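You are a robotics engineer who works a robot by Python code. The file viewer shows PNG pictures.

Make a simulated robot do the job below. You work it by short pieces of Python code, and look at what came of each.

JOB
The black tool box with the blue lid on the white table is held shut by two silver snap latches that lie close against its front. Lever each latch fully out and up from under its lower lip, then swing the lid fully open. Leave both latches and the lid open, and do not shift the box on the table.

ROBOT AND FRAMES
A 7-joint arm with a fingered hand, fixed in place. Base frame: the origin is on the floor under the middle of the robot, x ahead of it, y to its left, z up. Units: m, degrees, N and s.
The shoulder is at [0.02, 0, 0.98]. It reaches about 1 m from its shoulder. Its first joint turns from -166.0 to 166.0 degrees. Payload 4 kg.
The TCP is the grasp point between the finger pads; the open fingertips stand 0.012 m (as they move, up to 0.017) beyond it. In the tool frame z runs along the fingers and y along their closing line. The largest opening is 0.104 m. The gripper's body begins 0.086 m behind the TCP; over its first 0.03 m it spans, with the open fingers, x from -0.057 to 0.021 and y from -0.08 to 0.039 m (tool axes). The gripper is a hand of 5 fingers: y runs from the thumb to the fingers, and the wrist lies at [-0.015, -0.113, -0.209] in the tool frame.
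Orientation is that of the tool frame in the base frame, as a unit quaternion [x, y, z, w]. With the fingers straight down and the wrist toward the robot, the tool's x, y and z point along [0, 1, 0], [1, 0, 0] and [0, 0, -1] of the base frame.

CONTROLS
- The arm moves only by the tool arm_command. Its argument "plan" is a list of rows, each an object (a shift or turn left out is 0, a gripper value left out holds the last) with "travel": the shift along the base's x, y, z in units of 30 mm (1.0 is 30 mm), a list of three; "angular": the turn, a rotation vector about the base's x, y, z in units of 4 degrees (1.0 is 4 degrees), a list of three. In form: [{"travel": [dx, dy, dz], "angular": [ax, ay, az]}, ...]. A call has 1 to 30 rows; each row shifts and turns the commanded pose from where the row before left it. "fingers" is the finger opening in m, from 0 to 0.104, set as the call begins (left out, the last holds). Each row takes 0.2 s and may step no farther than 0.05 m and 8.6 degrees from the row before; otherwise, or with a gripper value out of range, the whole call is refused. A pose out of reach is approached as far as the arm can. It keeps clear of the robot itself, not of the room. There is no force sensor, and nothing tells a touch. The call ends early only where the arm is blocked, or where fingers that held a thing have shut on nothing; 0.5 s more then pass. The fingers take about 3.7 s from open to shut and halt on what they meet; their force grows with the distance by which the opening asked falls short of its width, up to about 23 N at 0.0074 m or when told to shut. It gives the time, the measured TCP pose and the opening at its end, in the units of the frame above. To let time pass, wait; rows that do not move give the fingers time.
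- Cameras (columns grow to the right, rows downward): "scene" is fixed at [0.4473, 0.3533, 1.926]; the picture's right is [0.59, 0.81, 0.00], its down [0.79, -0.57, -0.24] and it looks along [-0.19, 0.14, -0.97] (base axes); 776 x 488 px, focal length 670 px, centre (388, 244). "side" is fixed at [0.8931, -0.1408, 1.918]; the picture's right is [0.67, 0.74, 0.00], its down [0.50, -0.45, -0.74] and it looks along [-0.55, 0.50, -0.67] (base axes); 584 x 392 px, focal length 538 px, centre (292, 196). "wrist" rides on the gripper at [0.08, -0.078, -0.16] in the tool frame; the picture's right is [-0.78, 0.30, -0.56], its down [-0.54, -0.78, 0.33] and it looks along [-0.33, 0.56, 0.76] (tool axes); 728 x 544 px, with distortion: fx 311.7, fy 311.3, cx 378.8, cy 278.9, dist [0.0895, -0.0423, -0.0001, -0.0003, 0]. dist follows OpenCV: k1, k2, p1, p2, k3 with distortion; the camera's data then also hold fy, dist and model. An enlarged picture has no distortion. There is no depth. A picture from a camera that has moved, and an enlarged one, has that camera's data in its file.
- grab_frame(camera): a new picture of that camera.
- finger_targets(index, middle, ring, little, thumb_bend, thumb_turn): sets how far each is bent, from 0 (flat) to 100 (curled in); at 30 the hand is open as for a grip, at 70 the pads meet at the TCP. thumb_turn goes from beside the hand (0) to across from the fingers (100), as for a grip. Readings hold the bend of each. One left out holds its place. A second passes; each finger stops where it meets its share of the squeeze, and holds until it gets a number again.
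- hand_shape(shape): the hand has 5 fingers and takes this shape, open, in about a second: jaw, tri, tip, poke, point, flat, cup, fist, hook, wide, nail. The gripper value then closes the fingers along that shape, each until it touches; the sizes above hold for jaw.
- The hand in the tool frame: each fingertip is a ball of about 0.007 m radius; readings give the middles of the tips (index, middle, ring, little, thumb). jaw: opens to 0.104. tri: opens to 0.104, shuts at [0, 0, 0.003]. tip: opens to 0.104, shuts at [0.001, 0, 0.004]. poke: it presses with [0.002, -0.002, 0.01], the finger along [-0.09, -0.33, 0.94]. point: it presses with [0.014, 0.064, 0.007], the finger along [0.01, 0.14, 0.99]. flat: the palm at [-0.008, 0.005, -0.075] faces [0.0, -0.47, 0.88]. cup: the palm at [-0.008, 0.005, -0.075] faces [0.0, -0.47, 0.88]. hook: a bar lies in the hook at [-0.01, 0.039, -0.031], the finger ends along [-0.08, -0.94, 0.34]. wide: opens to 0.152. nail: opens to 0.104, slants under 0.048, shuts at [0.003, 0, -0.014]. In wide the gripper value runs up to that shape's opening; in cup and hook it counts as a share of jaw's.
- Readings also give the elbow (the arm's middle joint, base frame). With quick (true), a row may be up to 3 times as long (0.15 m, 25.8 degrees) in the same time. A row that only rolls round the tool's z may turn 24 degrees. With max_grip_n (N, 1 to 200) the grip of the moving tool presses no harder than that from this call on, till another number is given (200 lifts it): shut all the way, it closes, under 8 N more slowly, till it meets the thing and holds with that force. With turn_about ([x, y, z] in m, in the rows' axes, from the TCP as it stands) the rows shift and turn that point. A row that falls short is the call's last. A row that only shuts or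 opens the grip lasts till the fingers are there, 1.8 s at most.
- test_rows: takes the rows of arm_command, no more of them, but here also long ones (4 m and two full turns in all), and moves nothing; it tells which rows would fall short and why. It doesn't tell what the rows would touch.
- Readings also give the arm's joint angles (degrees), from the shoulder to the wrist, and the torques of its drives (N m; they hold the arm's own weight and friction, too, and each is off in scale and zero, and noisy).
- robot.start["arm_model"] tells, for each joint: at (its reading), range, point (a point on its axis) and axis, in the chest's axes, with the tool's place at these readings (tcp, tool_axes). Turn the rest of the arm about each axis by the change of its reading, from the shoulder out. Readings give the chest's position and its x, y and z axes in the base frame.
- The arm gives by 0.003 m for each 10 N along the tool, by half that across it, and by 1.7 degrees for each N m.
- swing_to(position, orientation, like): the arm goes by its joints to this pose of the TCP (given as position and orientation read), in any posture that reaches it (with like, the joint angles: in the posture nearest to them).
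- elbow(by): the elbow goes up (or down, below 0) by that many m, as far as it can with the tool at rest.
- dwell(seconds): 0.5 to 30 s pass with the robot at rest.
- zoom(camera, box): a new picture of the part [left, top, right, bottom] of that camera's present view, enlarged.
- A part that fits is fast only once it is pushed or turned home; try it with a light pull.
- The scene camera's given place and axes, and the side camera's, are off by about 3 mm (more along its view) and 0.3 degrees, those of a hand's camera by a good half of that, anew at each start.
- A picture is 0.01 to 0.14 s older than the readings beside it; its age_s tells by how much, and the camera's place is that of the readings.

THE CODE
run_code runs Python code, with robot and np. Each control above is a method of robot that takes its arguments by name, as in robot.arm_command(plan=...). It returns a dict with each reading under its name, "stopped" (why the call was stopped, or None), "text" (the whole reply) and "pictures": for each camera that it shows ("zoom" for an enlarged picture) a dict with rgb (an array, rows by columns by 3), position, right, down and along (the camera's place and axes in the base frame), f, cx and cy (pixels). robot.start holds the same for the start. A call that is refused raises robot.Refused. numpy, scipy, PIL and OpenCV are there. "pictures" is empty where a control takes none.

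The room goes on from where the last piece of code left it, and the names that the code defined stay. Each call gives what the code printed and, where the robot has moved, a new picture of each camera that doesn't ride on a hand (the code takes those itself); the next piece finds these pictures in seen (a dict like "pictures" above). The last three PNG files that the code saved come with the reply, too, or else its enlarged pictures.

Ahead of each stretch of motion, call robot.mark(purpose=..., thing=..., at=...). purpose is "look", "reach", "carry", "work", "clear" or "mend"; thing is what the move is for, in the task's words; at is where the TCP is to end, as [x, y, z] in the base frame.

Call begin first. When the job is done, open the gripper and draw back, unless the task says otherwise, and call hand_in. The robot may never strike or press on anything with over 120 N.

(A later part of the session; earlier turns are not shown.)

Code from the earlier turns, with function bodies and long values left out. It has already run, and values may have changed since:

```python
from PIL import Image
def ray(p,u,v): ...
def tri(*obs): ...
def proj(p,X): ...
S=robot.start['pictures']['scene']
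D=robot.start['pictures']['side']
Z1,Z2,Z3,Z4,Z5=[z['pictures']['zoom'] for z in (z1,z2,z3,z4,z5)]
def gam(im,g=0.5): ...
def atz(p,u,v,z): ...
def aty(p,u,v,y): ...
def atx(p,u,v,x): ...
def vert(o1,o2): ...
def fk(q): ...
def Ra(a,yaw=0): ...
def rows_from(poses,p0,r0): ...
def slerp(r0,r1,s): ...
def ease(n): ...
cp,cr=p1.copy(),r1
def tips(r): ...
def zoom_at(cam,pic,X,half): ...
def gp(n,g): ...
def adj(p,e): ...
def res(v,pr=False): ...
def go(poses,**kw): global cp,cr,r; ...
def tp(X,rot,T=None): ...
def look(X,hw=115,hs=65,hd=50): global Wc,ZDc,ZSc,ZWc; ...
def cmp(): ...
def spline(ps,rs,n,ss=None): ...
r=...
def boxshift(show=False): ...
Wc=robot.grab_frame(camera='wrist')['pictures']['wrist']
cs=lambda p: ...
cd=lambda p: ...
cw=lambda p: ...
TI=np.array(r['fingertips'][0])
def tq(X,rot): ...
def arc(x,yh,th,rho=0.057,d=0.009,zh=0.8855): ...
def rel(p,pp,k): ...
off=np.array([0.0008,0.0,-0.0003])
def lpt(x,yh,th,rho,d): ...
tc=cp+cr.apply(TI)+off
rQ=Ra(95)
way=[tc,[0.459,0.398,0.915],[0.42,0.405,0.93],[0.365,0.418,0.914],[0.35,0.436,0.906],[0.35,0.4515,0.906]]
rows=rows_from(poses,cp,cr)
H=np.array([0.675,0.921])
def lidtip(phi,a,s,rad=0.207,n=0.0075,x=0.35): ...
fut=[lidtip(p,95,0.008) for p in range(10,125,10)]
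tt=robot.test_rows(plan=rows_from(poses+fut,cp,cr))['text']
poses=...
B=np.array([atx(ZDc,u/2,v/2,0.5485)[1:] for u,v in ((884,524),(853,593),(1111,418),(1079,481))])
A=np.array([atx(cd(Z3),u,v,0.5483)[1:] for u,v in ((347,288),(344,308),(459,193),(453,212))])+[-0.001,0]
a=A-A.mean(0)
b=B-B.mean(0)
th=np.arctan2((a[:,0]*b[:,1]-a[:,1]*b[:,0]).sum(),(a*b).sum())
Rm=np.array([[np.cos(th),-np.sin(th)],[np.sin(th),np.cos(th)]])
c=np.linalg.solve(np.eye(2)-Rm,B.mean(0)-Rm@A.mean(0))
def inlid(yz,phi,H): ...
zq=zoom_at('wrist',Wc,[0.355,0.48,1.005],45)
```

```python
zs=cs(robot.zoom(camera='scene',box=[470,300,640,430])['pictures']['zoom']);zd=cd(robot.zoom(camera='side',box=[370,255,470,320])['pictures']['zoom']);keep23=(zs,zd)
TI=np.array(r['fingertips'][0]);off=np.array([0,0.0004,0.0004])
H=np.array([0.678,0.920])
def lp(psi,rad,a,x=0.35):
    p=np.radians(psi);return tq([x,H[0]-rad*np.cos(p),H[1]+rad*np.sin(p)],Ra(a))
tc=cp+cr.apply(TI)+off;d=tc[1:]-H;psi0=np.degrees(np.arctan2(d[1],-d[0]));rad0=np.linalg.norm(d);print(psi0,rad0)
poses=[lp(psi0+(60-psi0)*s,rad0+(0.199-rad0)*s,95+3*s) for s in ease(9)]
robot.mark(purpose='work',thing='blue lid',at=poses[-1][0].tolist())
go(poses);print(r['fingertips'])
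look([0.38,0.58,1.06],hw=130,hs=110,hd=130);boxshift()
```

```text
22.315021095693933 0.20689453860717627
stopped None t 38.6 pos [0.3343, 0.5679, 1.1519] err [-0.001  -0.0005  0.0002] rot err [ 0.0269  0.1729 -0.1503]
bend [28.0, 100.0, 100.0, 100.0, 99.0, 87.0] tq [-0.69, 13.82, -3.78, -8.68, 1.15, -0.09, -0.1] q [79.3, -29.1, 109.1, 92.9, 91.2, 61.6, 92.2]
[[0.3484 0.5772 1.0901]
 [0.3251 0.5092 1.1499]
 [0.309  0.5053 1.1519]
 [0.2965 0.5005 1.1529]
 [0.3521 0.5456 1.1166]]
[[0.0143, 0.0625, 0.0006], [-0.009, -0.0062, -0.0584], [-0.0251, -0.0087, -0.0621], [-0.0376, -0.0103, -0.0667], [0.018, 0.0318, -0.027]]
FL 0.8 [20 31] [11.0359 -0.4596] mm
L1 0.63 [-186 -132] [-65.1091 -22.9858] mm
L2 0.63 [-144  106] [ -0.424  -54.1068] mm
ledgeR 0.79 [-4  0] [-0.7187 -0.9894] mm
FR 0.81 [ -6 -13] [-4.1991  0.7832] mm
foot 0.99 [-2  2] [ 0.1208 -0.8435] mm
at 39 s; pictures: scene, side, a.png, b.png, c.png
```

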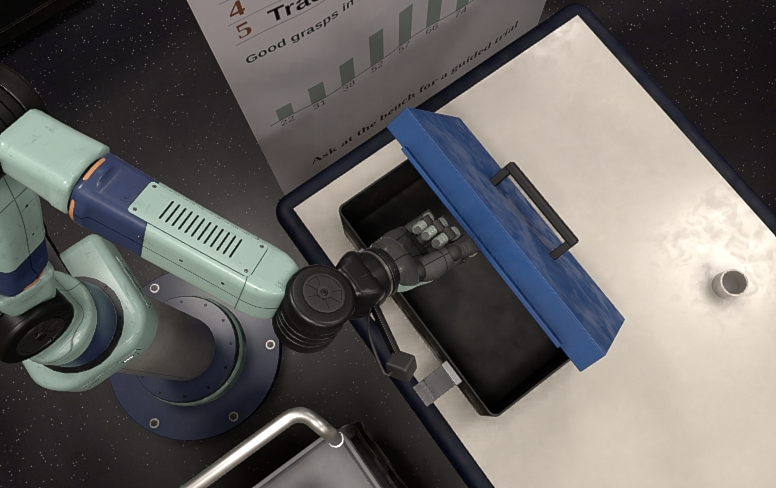

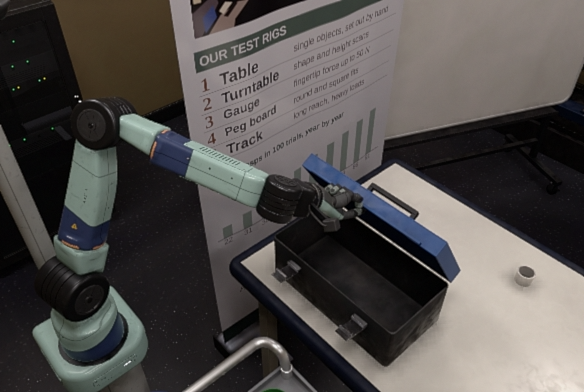

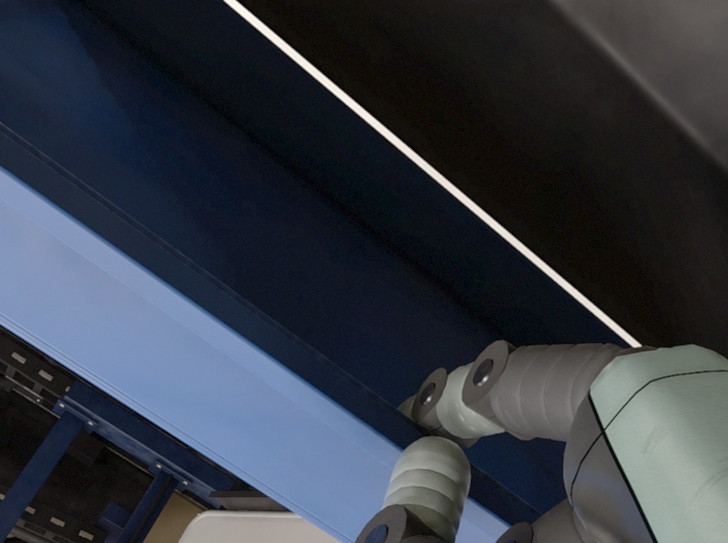

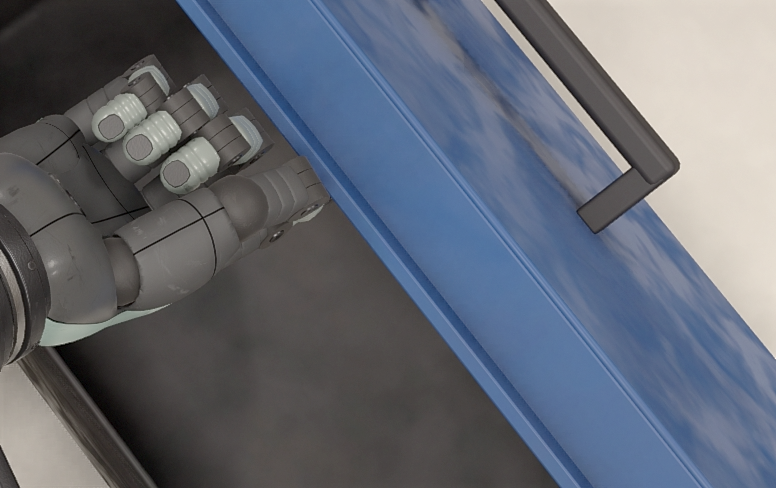

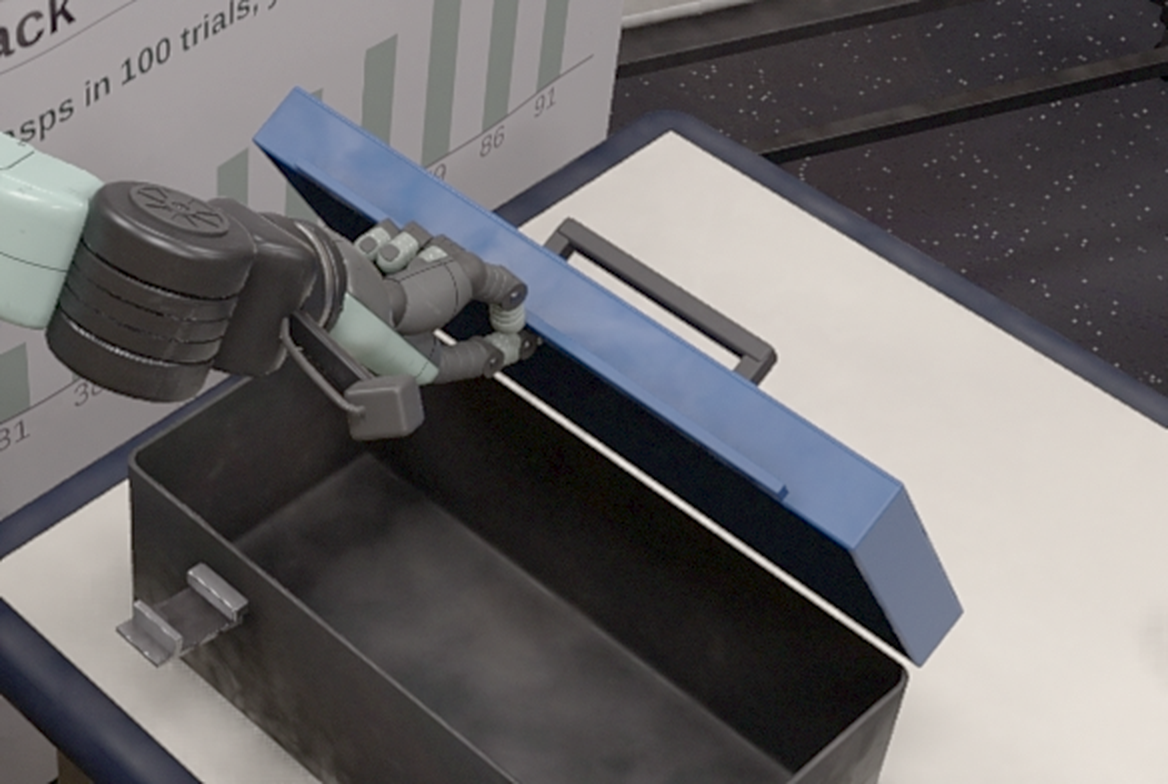

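```python
zs=cs(robot.zoom(camera='scene',box=[520,300,650,382])['pictures']['zoom']);zd=cd(robot.zoom(camera='side',box=[395,228,485,290])['pictures']['zoom']);keep58=(zs,zd)
Image.fromarray(np.vstack([gam(keep23[0]['rgb'],0.7),gam(zs['rgb'],0.7)])).save('a.png')
Image.fromarray(np.vstack([gam(keep23[1]['rgb'],0.6),gam(zd['rgb'],0.6)])).save('b.png')
zq=cw(zoom_at('wrist',Wc,[0.36,0.57,1.105],60));Image.fromarray(gam(zq['rgb'],0.45)).save('c.png')
print(proj(zq,tips(r)[0]))
```

```text
[462.0583 257.0471]
at 39 s; pictures: a.png, b.png, c.png
```

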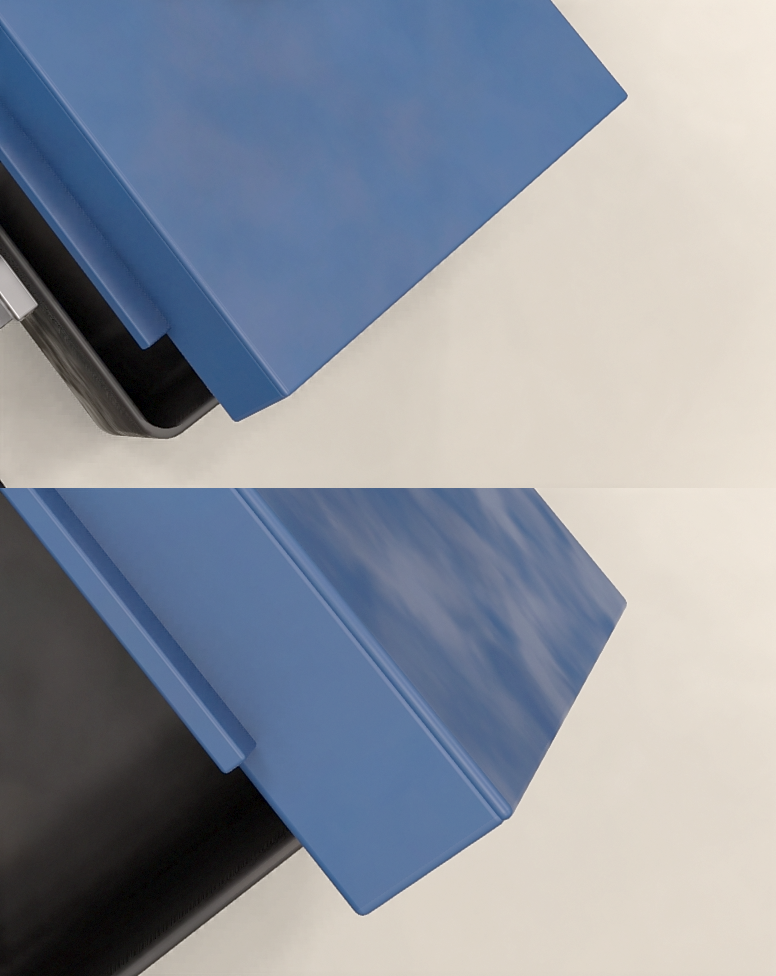

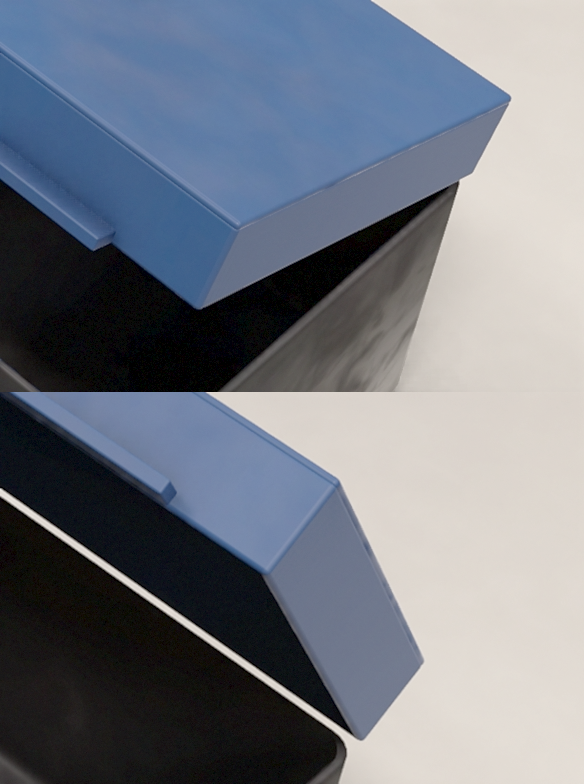

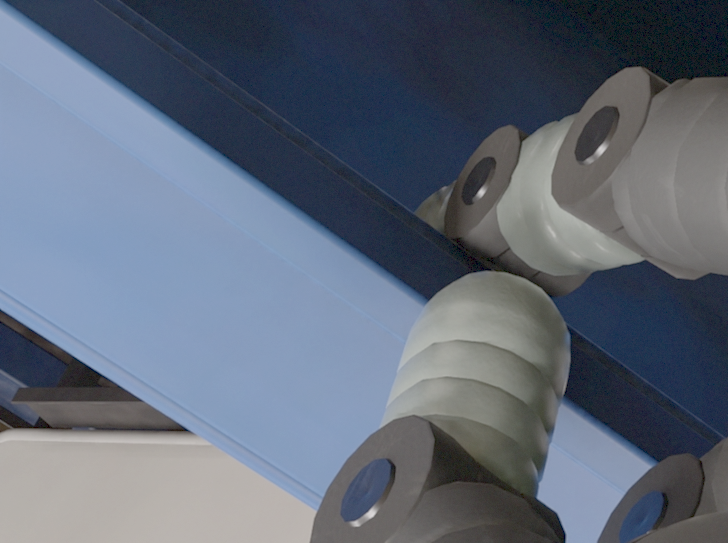

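```python
a23=[((289,396),(238,227)),((235,422),(200,309)),((628,96),(511,97)),((147,350),(95,251))]
a58=[((509,819-488),(339,483-392)),((362,915-488),(267,573-392)),((627,602-488),(424,661-392)),((226,773-488),(165,503-392))]
A=[tri((keep23[0],*s),(keep23[1],*d)) for s,d in a23];B=[tri((keep58[0],*s),(keep58[1],*d)) for s,d in a58]
for x in A+B: print(x)
A=np.array([x[0][1:] for x in A]);B=np.array([x[0][1:] for x in B])
a=A-A.mean(0);b=B-B.mean(0);th=np.arctan2((a[:,0]*b[:,1]-a[:,1]*b[:,0]).sum(),(a*b).sum());Rm=np.array([[np.cos(th),-np.sin(th)],[np.sin(th),np.cos(th)]])
c=np.linalg.solve(np.eye(2)-Rm,B.mean(0)-Rm@A.mean(0));print(np.degrees(th),c)
for X in (A,B):
    d=X[0]-X[2];ph=np.degrees(np.arctan2(d[1],-d[0]));print(ph,[inlid(x,ph,c) for x in X])
Hc=c+[-0.001,0];print('tip',inlid(tips(r)[0][1:],ph,Hc),'thumb',inlid(tips(r)[4][1:],ph,Hc))
for rr in (0.206,0.209,0.212,0.224):
    p=np.radians(ph);n=inlid(B[1],ph,c)[1];yz=Hc+rr*np.array([-np.cos(p),np.sin(p)])+n*np.array([np.sin(p),np.cos(p)]);print(rr,proj(zq,[0.36,*yz]),proj(zq,[0.40,*yz]))
```

```text
(array([0.5493, 0.4986, 1.0394]), [0.0005, 0.0005])
(array([0.5496, 0.4837, 1.006 ]), [0.0004, 0.0004])
(array([0.5485, 0.6883, 0.9581]), [0.0001, 0.0001])
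(array([0.5108, 0.4728, 1.0107]), [0.0003, 0.0003])
(array([0.5492, 0.5957, 1.1196]), [0.0001, 0.0001])
(array([0.5488, 0.5649, 1.0993]), [0.0001, 0.0001])
(array([0.5484, 0.7071, 0.9431]), [0.0002, 0.0002])
(array([0.5103, 0.5599, 1.1046]), [0.0004, 0.0004])
-34.18535713044918 [0.674  0.9196]
23.20246405493094 [array([0.2084, 0.041 ]), array([0.2089, 0.0044]), array([0.002, 0.041]), array([0.2208, 0.0045])]
57.7415888678407 [array([0.211 , 0.0406]), array([0.2102, 0.0037]), array([0.0022, 0.0406]), array([0.2174, 0.0022])]
tip [0.1953 0.01  ] thumb [ 0.2346 -0.0026]
0.206 [413.5592 209.1123] [108.0201 -12.4779]
0.209 [412.1207 222.4943] [102.5473  -1.0132]
0.212 [410.6472 236.2023] [96.9317 10.7506]
0.224 [404.3759 294.5445] [72.9237 61.0435]
at 39 s; pictures: none, as the robot has not moved
```

```python
H=np.array([0.673,0.9200]);TI=np.array(r['fingertips'][0]);ph0=57.7
def E(phi,pre=0.): p=np.radians(phi+1);return H+(0.2065+pre)*np.array([-np.cos(p),np.sin(p)])
cp58=cp.copy();r58=cr
def lq(phi,pre): return (cp58+np.r_[0,E(phi,pre)-E(ph0)],r58)
poses=[lq(ph0+(92-ph0)*s,0.0025*min(1,s*1.3)) for s in ease(10)]
robot.mark(purpose='work',thing='blue lid',at=poses[-1][0].tolist())
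go(poses);print(r['fingertips'])
look([0.38,0.66,1.08],hw=110,hs=130,hd=130);boxshift()
def lidpt(phi,rad=0.2095,n=0.004,x=0.549,Hh=np.array([0.674,0.9196])):
    p=np.radians(phi);return np.r_[x,Hh+rad*np.array([-np.cos(p),np.sin(p)])+n*np.array([np.sin(p),np.cos(p)])]
for ph in (90,95,100,105,110,115,120): print(ph,proj(cs(S),lidpt(ph)),2*proj(ZDc,lidpt(ph)))
```

```text
stopped None t 41.0 pos [0.3353, 0.6876, 1.1833] err [ 0.      0.001  -0.0006] rot err [ 0.0269  0.0865 -0.0752]
bend [30.0, 100.0, 100.0, 100.0, 99.0, 87.0] tq [-0.26, 19.75, -4.71, -7.24, 0.95, -0.42, -0.07] q [86.8, -41.7, 113.8, 69.8, 93.6, 60.8, 108.5]
[[0.3496 0.696  1.1221]
 [0.3262 0.6289 1.1813]
 [0.3101 0.6249 1.1833]
 [0.2976 0.6202 1.1842]
 [0.3532 0.6653 1.148 ]]
[[0.0144, 0.0618, -0.0002], [-0.009, -0.0062, -0.0584], [-0.0251, -0.0087, -0.0621], [-0.0376, -0.0103, -0.0667], [0.018, 0.0318, -0.027]]
FL 0.75 [191  36] [42.9598 40.9661] mm
L1 0.63 [  49 -314] [-66.5811  66.8856] mm
L2 0.59 [-146  108] [ -0.3032 -54.9504] mm
ledgeR 0.77 [-5  3] [-0.1781 -1.76  ] mm
FR 0.81 [  1 -18] [-4.1418  3.3868] mm
foot 0.99 [-4  4] [ 0.2416 -1.6871] mm
90 [660.4533 313.7823] [907.023  486.0891]
95 [671.5293 304.9812] [928.9616 469.6206]
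100 [681.8412 296.5549] [949.5157 456.0212]
105 [691.2693 288.6062] [968.5202 445.3455]
110 [699.7141 281.2253] [985.8378 437.6091]
115 [707.0985 274.4881] [1001.359   432.7914]
120 [713.3678 268.4553] [1015.0016  430.8396]
at 41 s; pictures: scene, side, a.png, b.png, c.png
```

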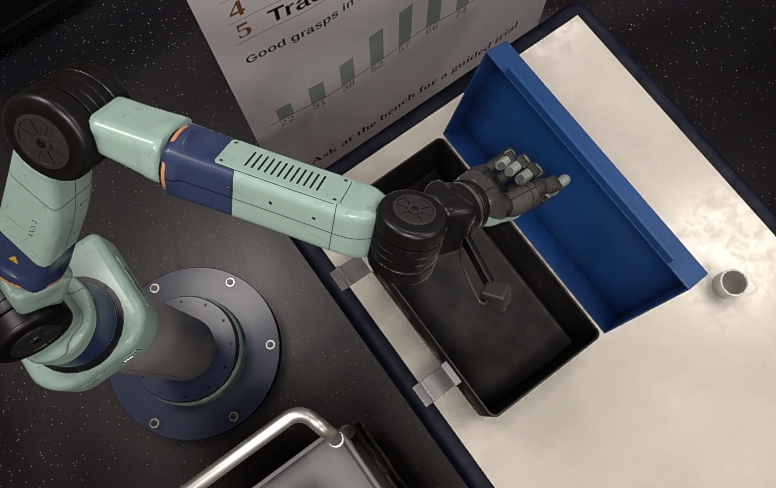

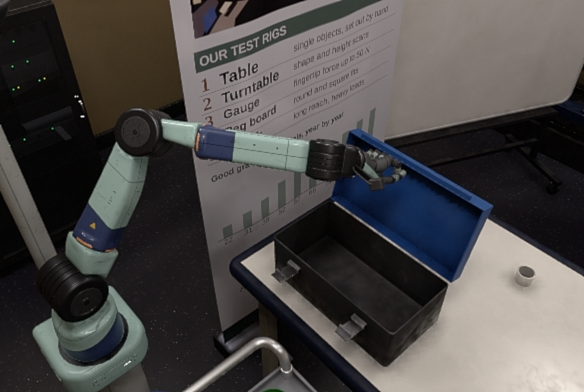

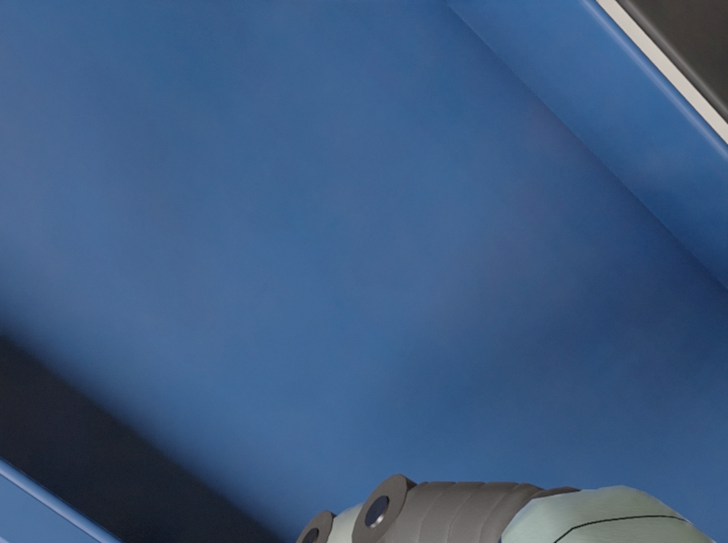

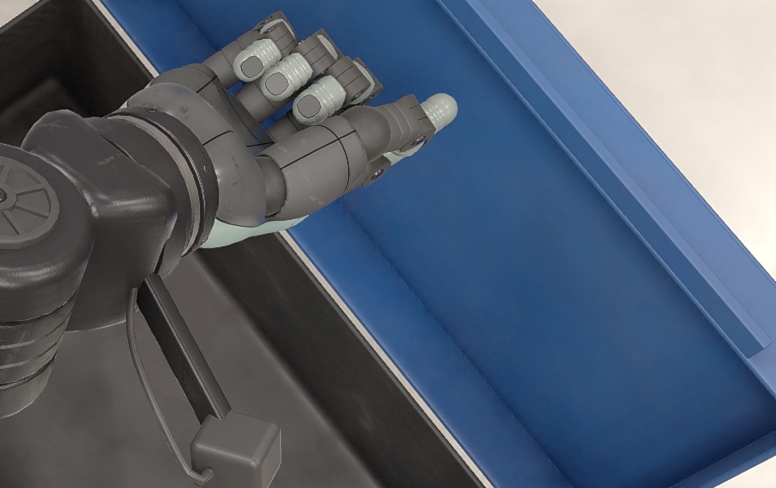

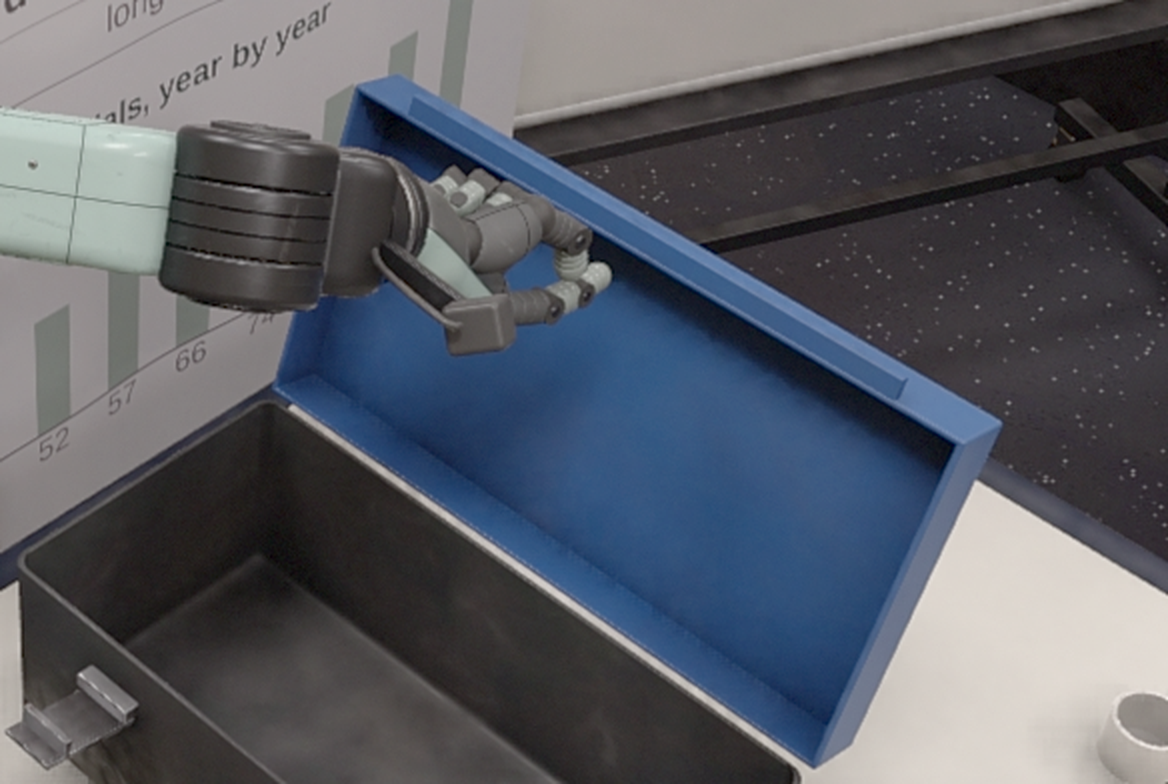

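```python
before=robot.zoom(camera='scene',box=[620,240,740,320])['pictures']['zoom']
pe=np.array([0.31,0.47,1.22]);re_=Ra(80)
poses=[(cp+(pe-cp)*s,slerp(cr,re_,s)) for s in ease(9)]
tt=robot.test_rows(plan=rows_from(poses,cp,cr))['text'];print(tt)
robot.mark(purpose='clear',thing='black tool box with the blue lid',at=pe.tolist())
go(poses)
r=robot.hand_shape(shape='jaw');print(r['grip_width'],r['bend'])
after=robot.zoom(camera='scene',box=[620,240,740,320])['pictures']['zoom']
Image.fromarray(np.hstack([before['rgb'],after['rgb']])).save('a.png')
zd=robot.zoom(camera='side',box=[260,240,400,360])['pictures']['zoom'];Image.fromarray(gam(zd['rgb'],0.6)).resize((1168,784),Image.LANCZOS).save('b.png')
boxshift(True)
for ph in (100,105,110): print(ph,proj(cs(after),lidpt(ph)))
```

```text
every row is in reach
fingertips at the last pose, as now bent (base frame): [[0.325, 0.46, 1.159], [0.301, 0.415, 1.237], [0.285, 0.411, 1.239], [0.273, 0.406, 1.241], [0.328, 0.439, 1.194]]
stopped None t 43.3 pos [0.3113, 0.4696, 1.2198] err [ 0.0013 -0.0004 -0.0002] rot err [ 0.1834 -0.1897 -0.3088]
bend [30.0, 100.0, 100.0, 100.0, 99.0, 87.0] tq [0.31, 7.38, -2.73, -8.98, 0.73, -0.28, 0.01] q [60.8, -20.1, 85.9, 86.5, 59.0, 75.5, 113.3]
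[[0.3258 0.4588 1.159 ]
 [0.3019 0.4132 1.2358]
 [0.2858 0.41   1.2389]
 [0.2733 0.4058 1.2412]
 [0.3292 0.4375 1.1931]]
0.0932 [31.0, 36.0, 35.0, 41.0, 34.0, 97.0]
FL 0.81 [10 38] [10.9197 -4.1541] mm
L1 0.62 [-155 -280] [-95.0711  10.4951] mm
L2 0.59 [-146  108] [ -0.3032 -54.9504] mm
ledgeR 0.77 [-133   21] [-18.8544 -36.5609] mm
FR 0.81 [ -3 -15] [-4.1402  1.8741] mm
foot 0.99 [-4  4] [ 0.2416 -1.6871] mm
100 [399.17   344.9739]
105 [456.6792 296.4885]
110 [508.1908 251.4664]
at 45 s; pictures: scene, side, a.png, b.png, d.png
```

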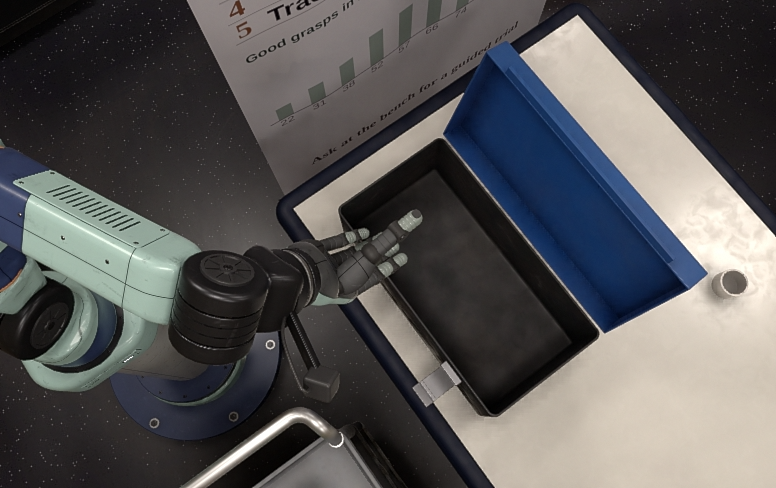

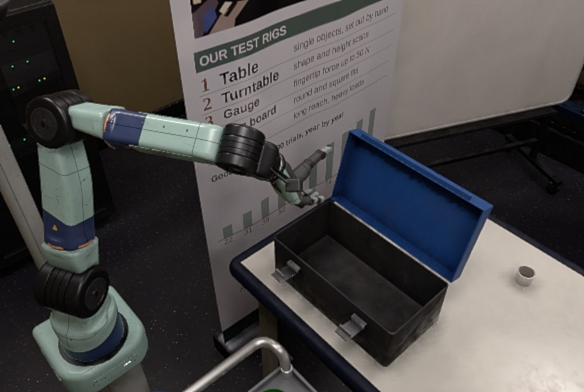

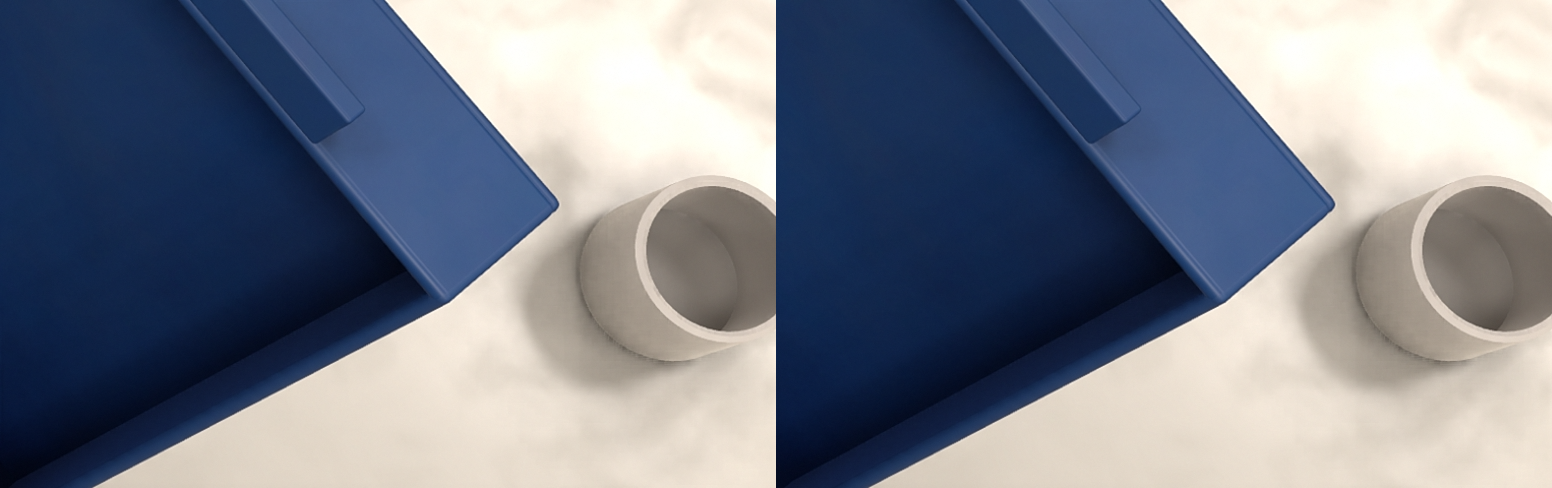

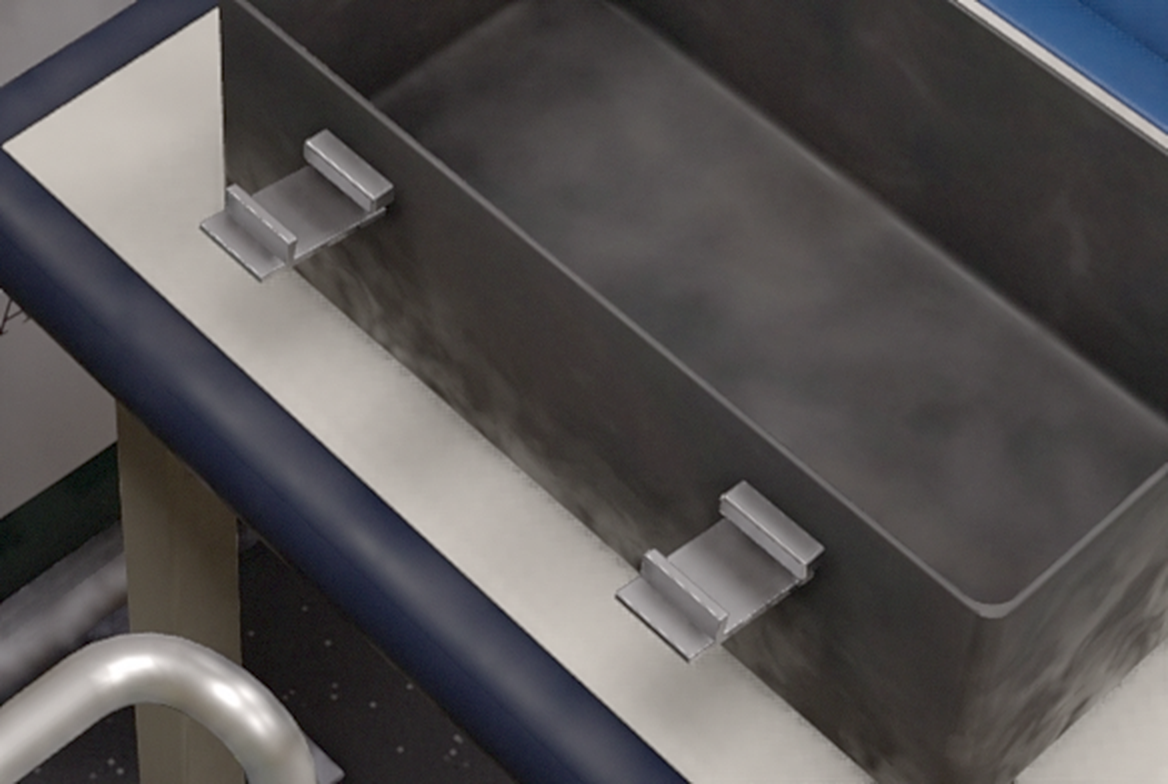

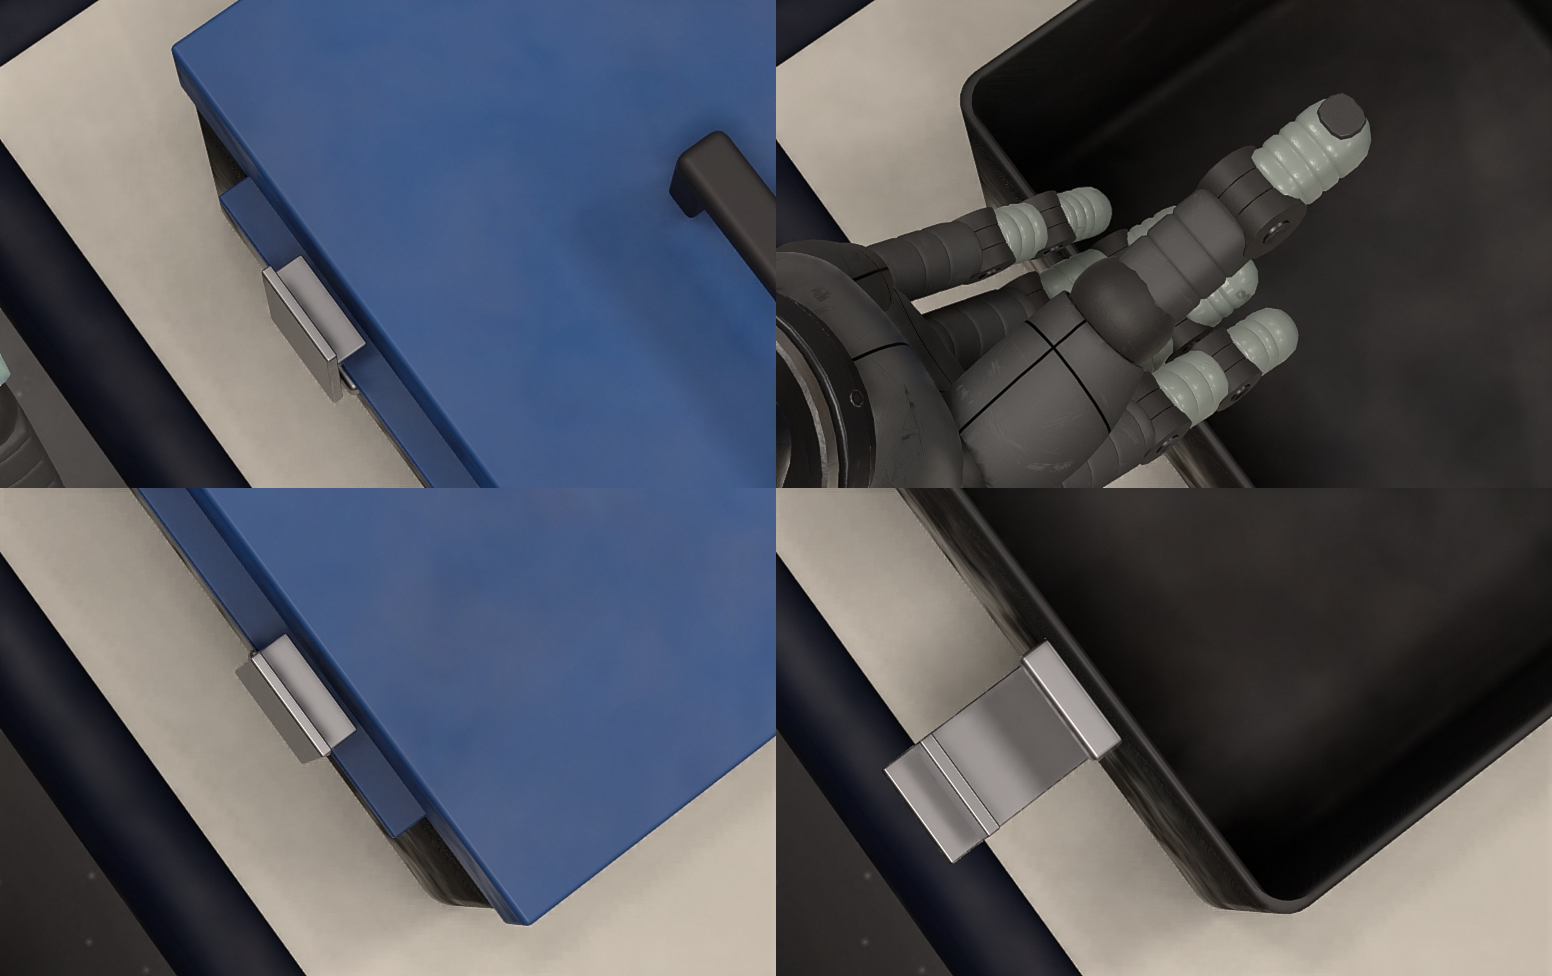

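Request:
hand_in()

```text
Handed in.
```

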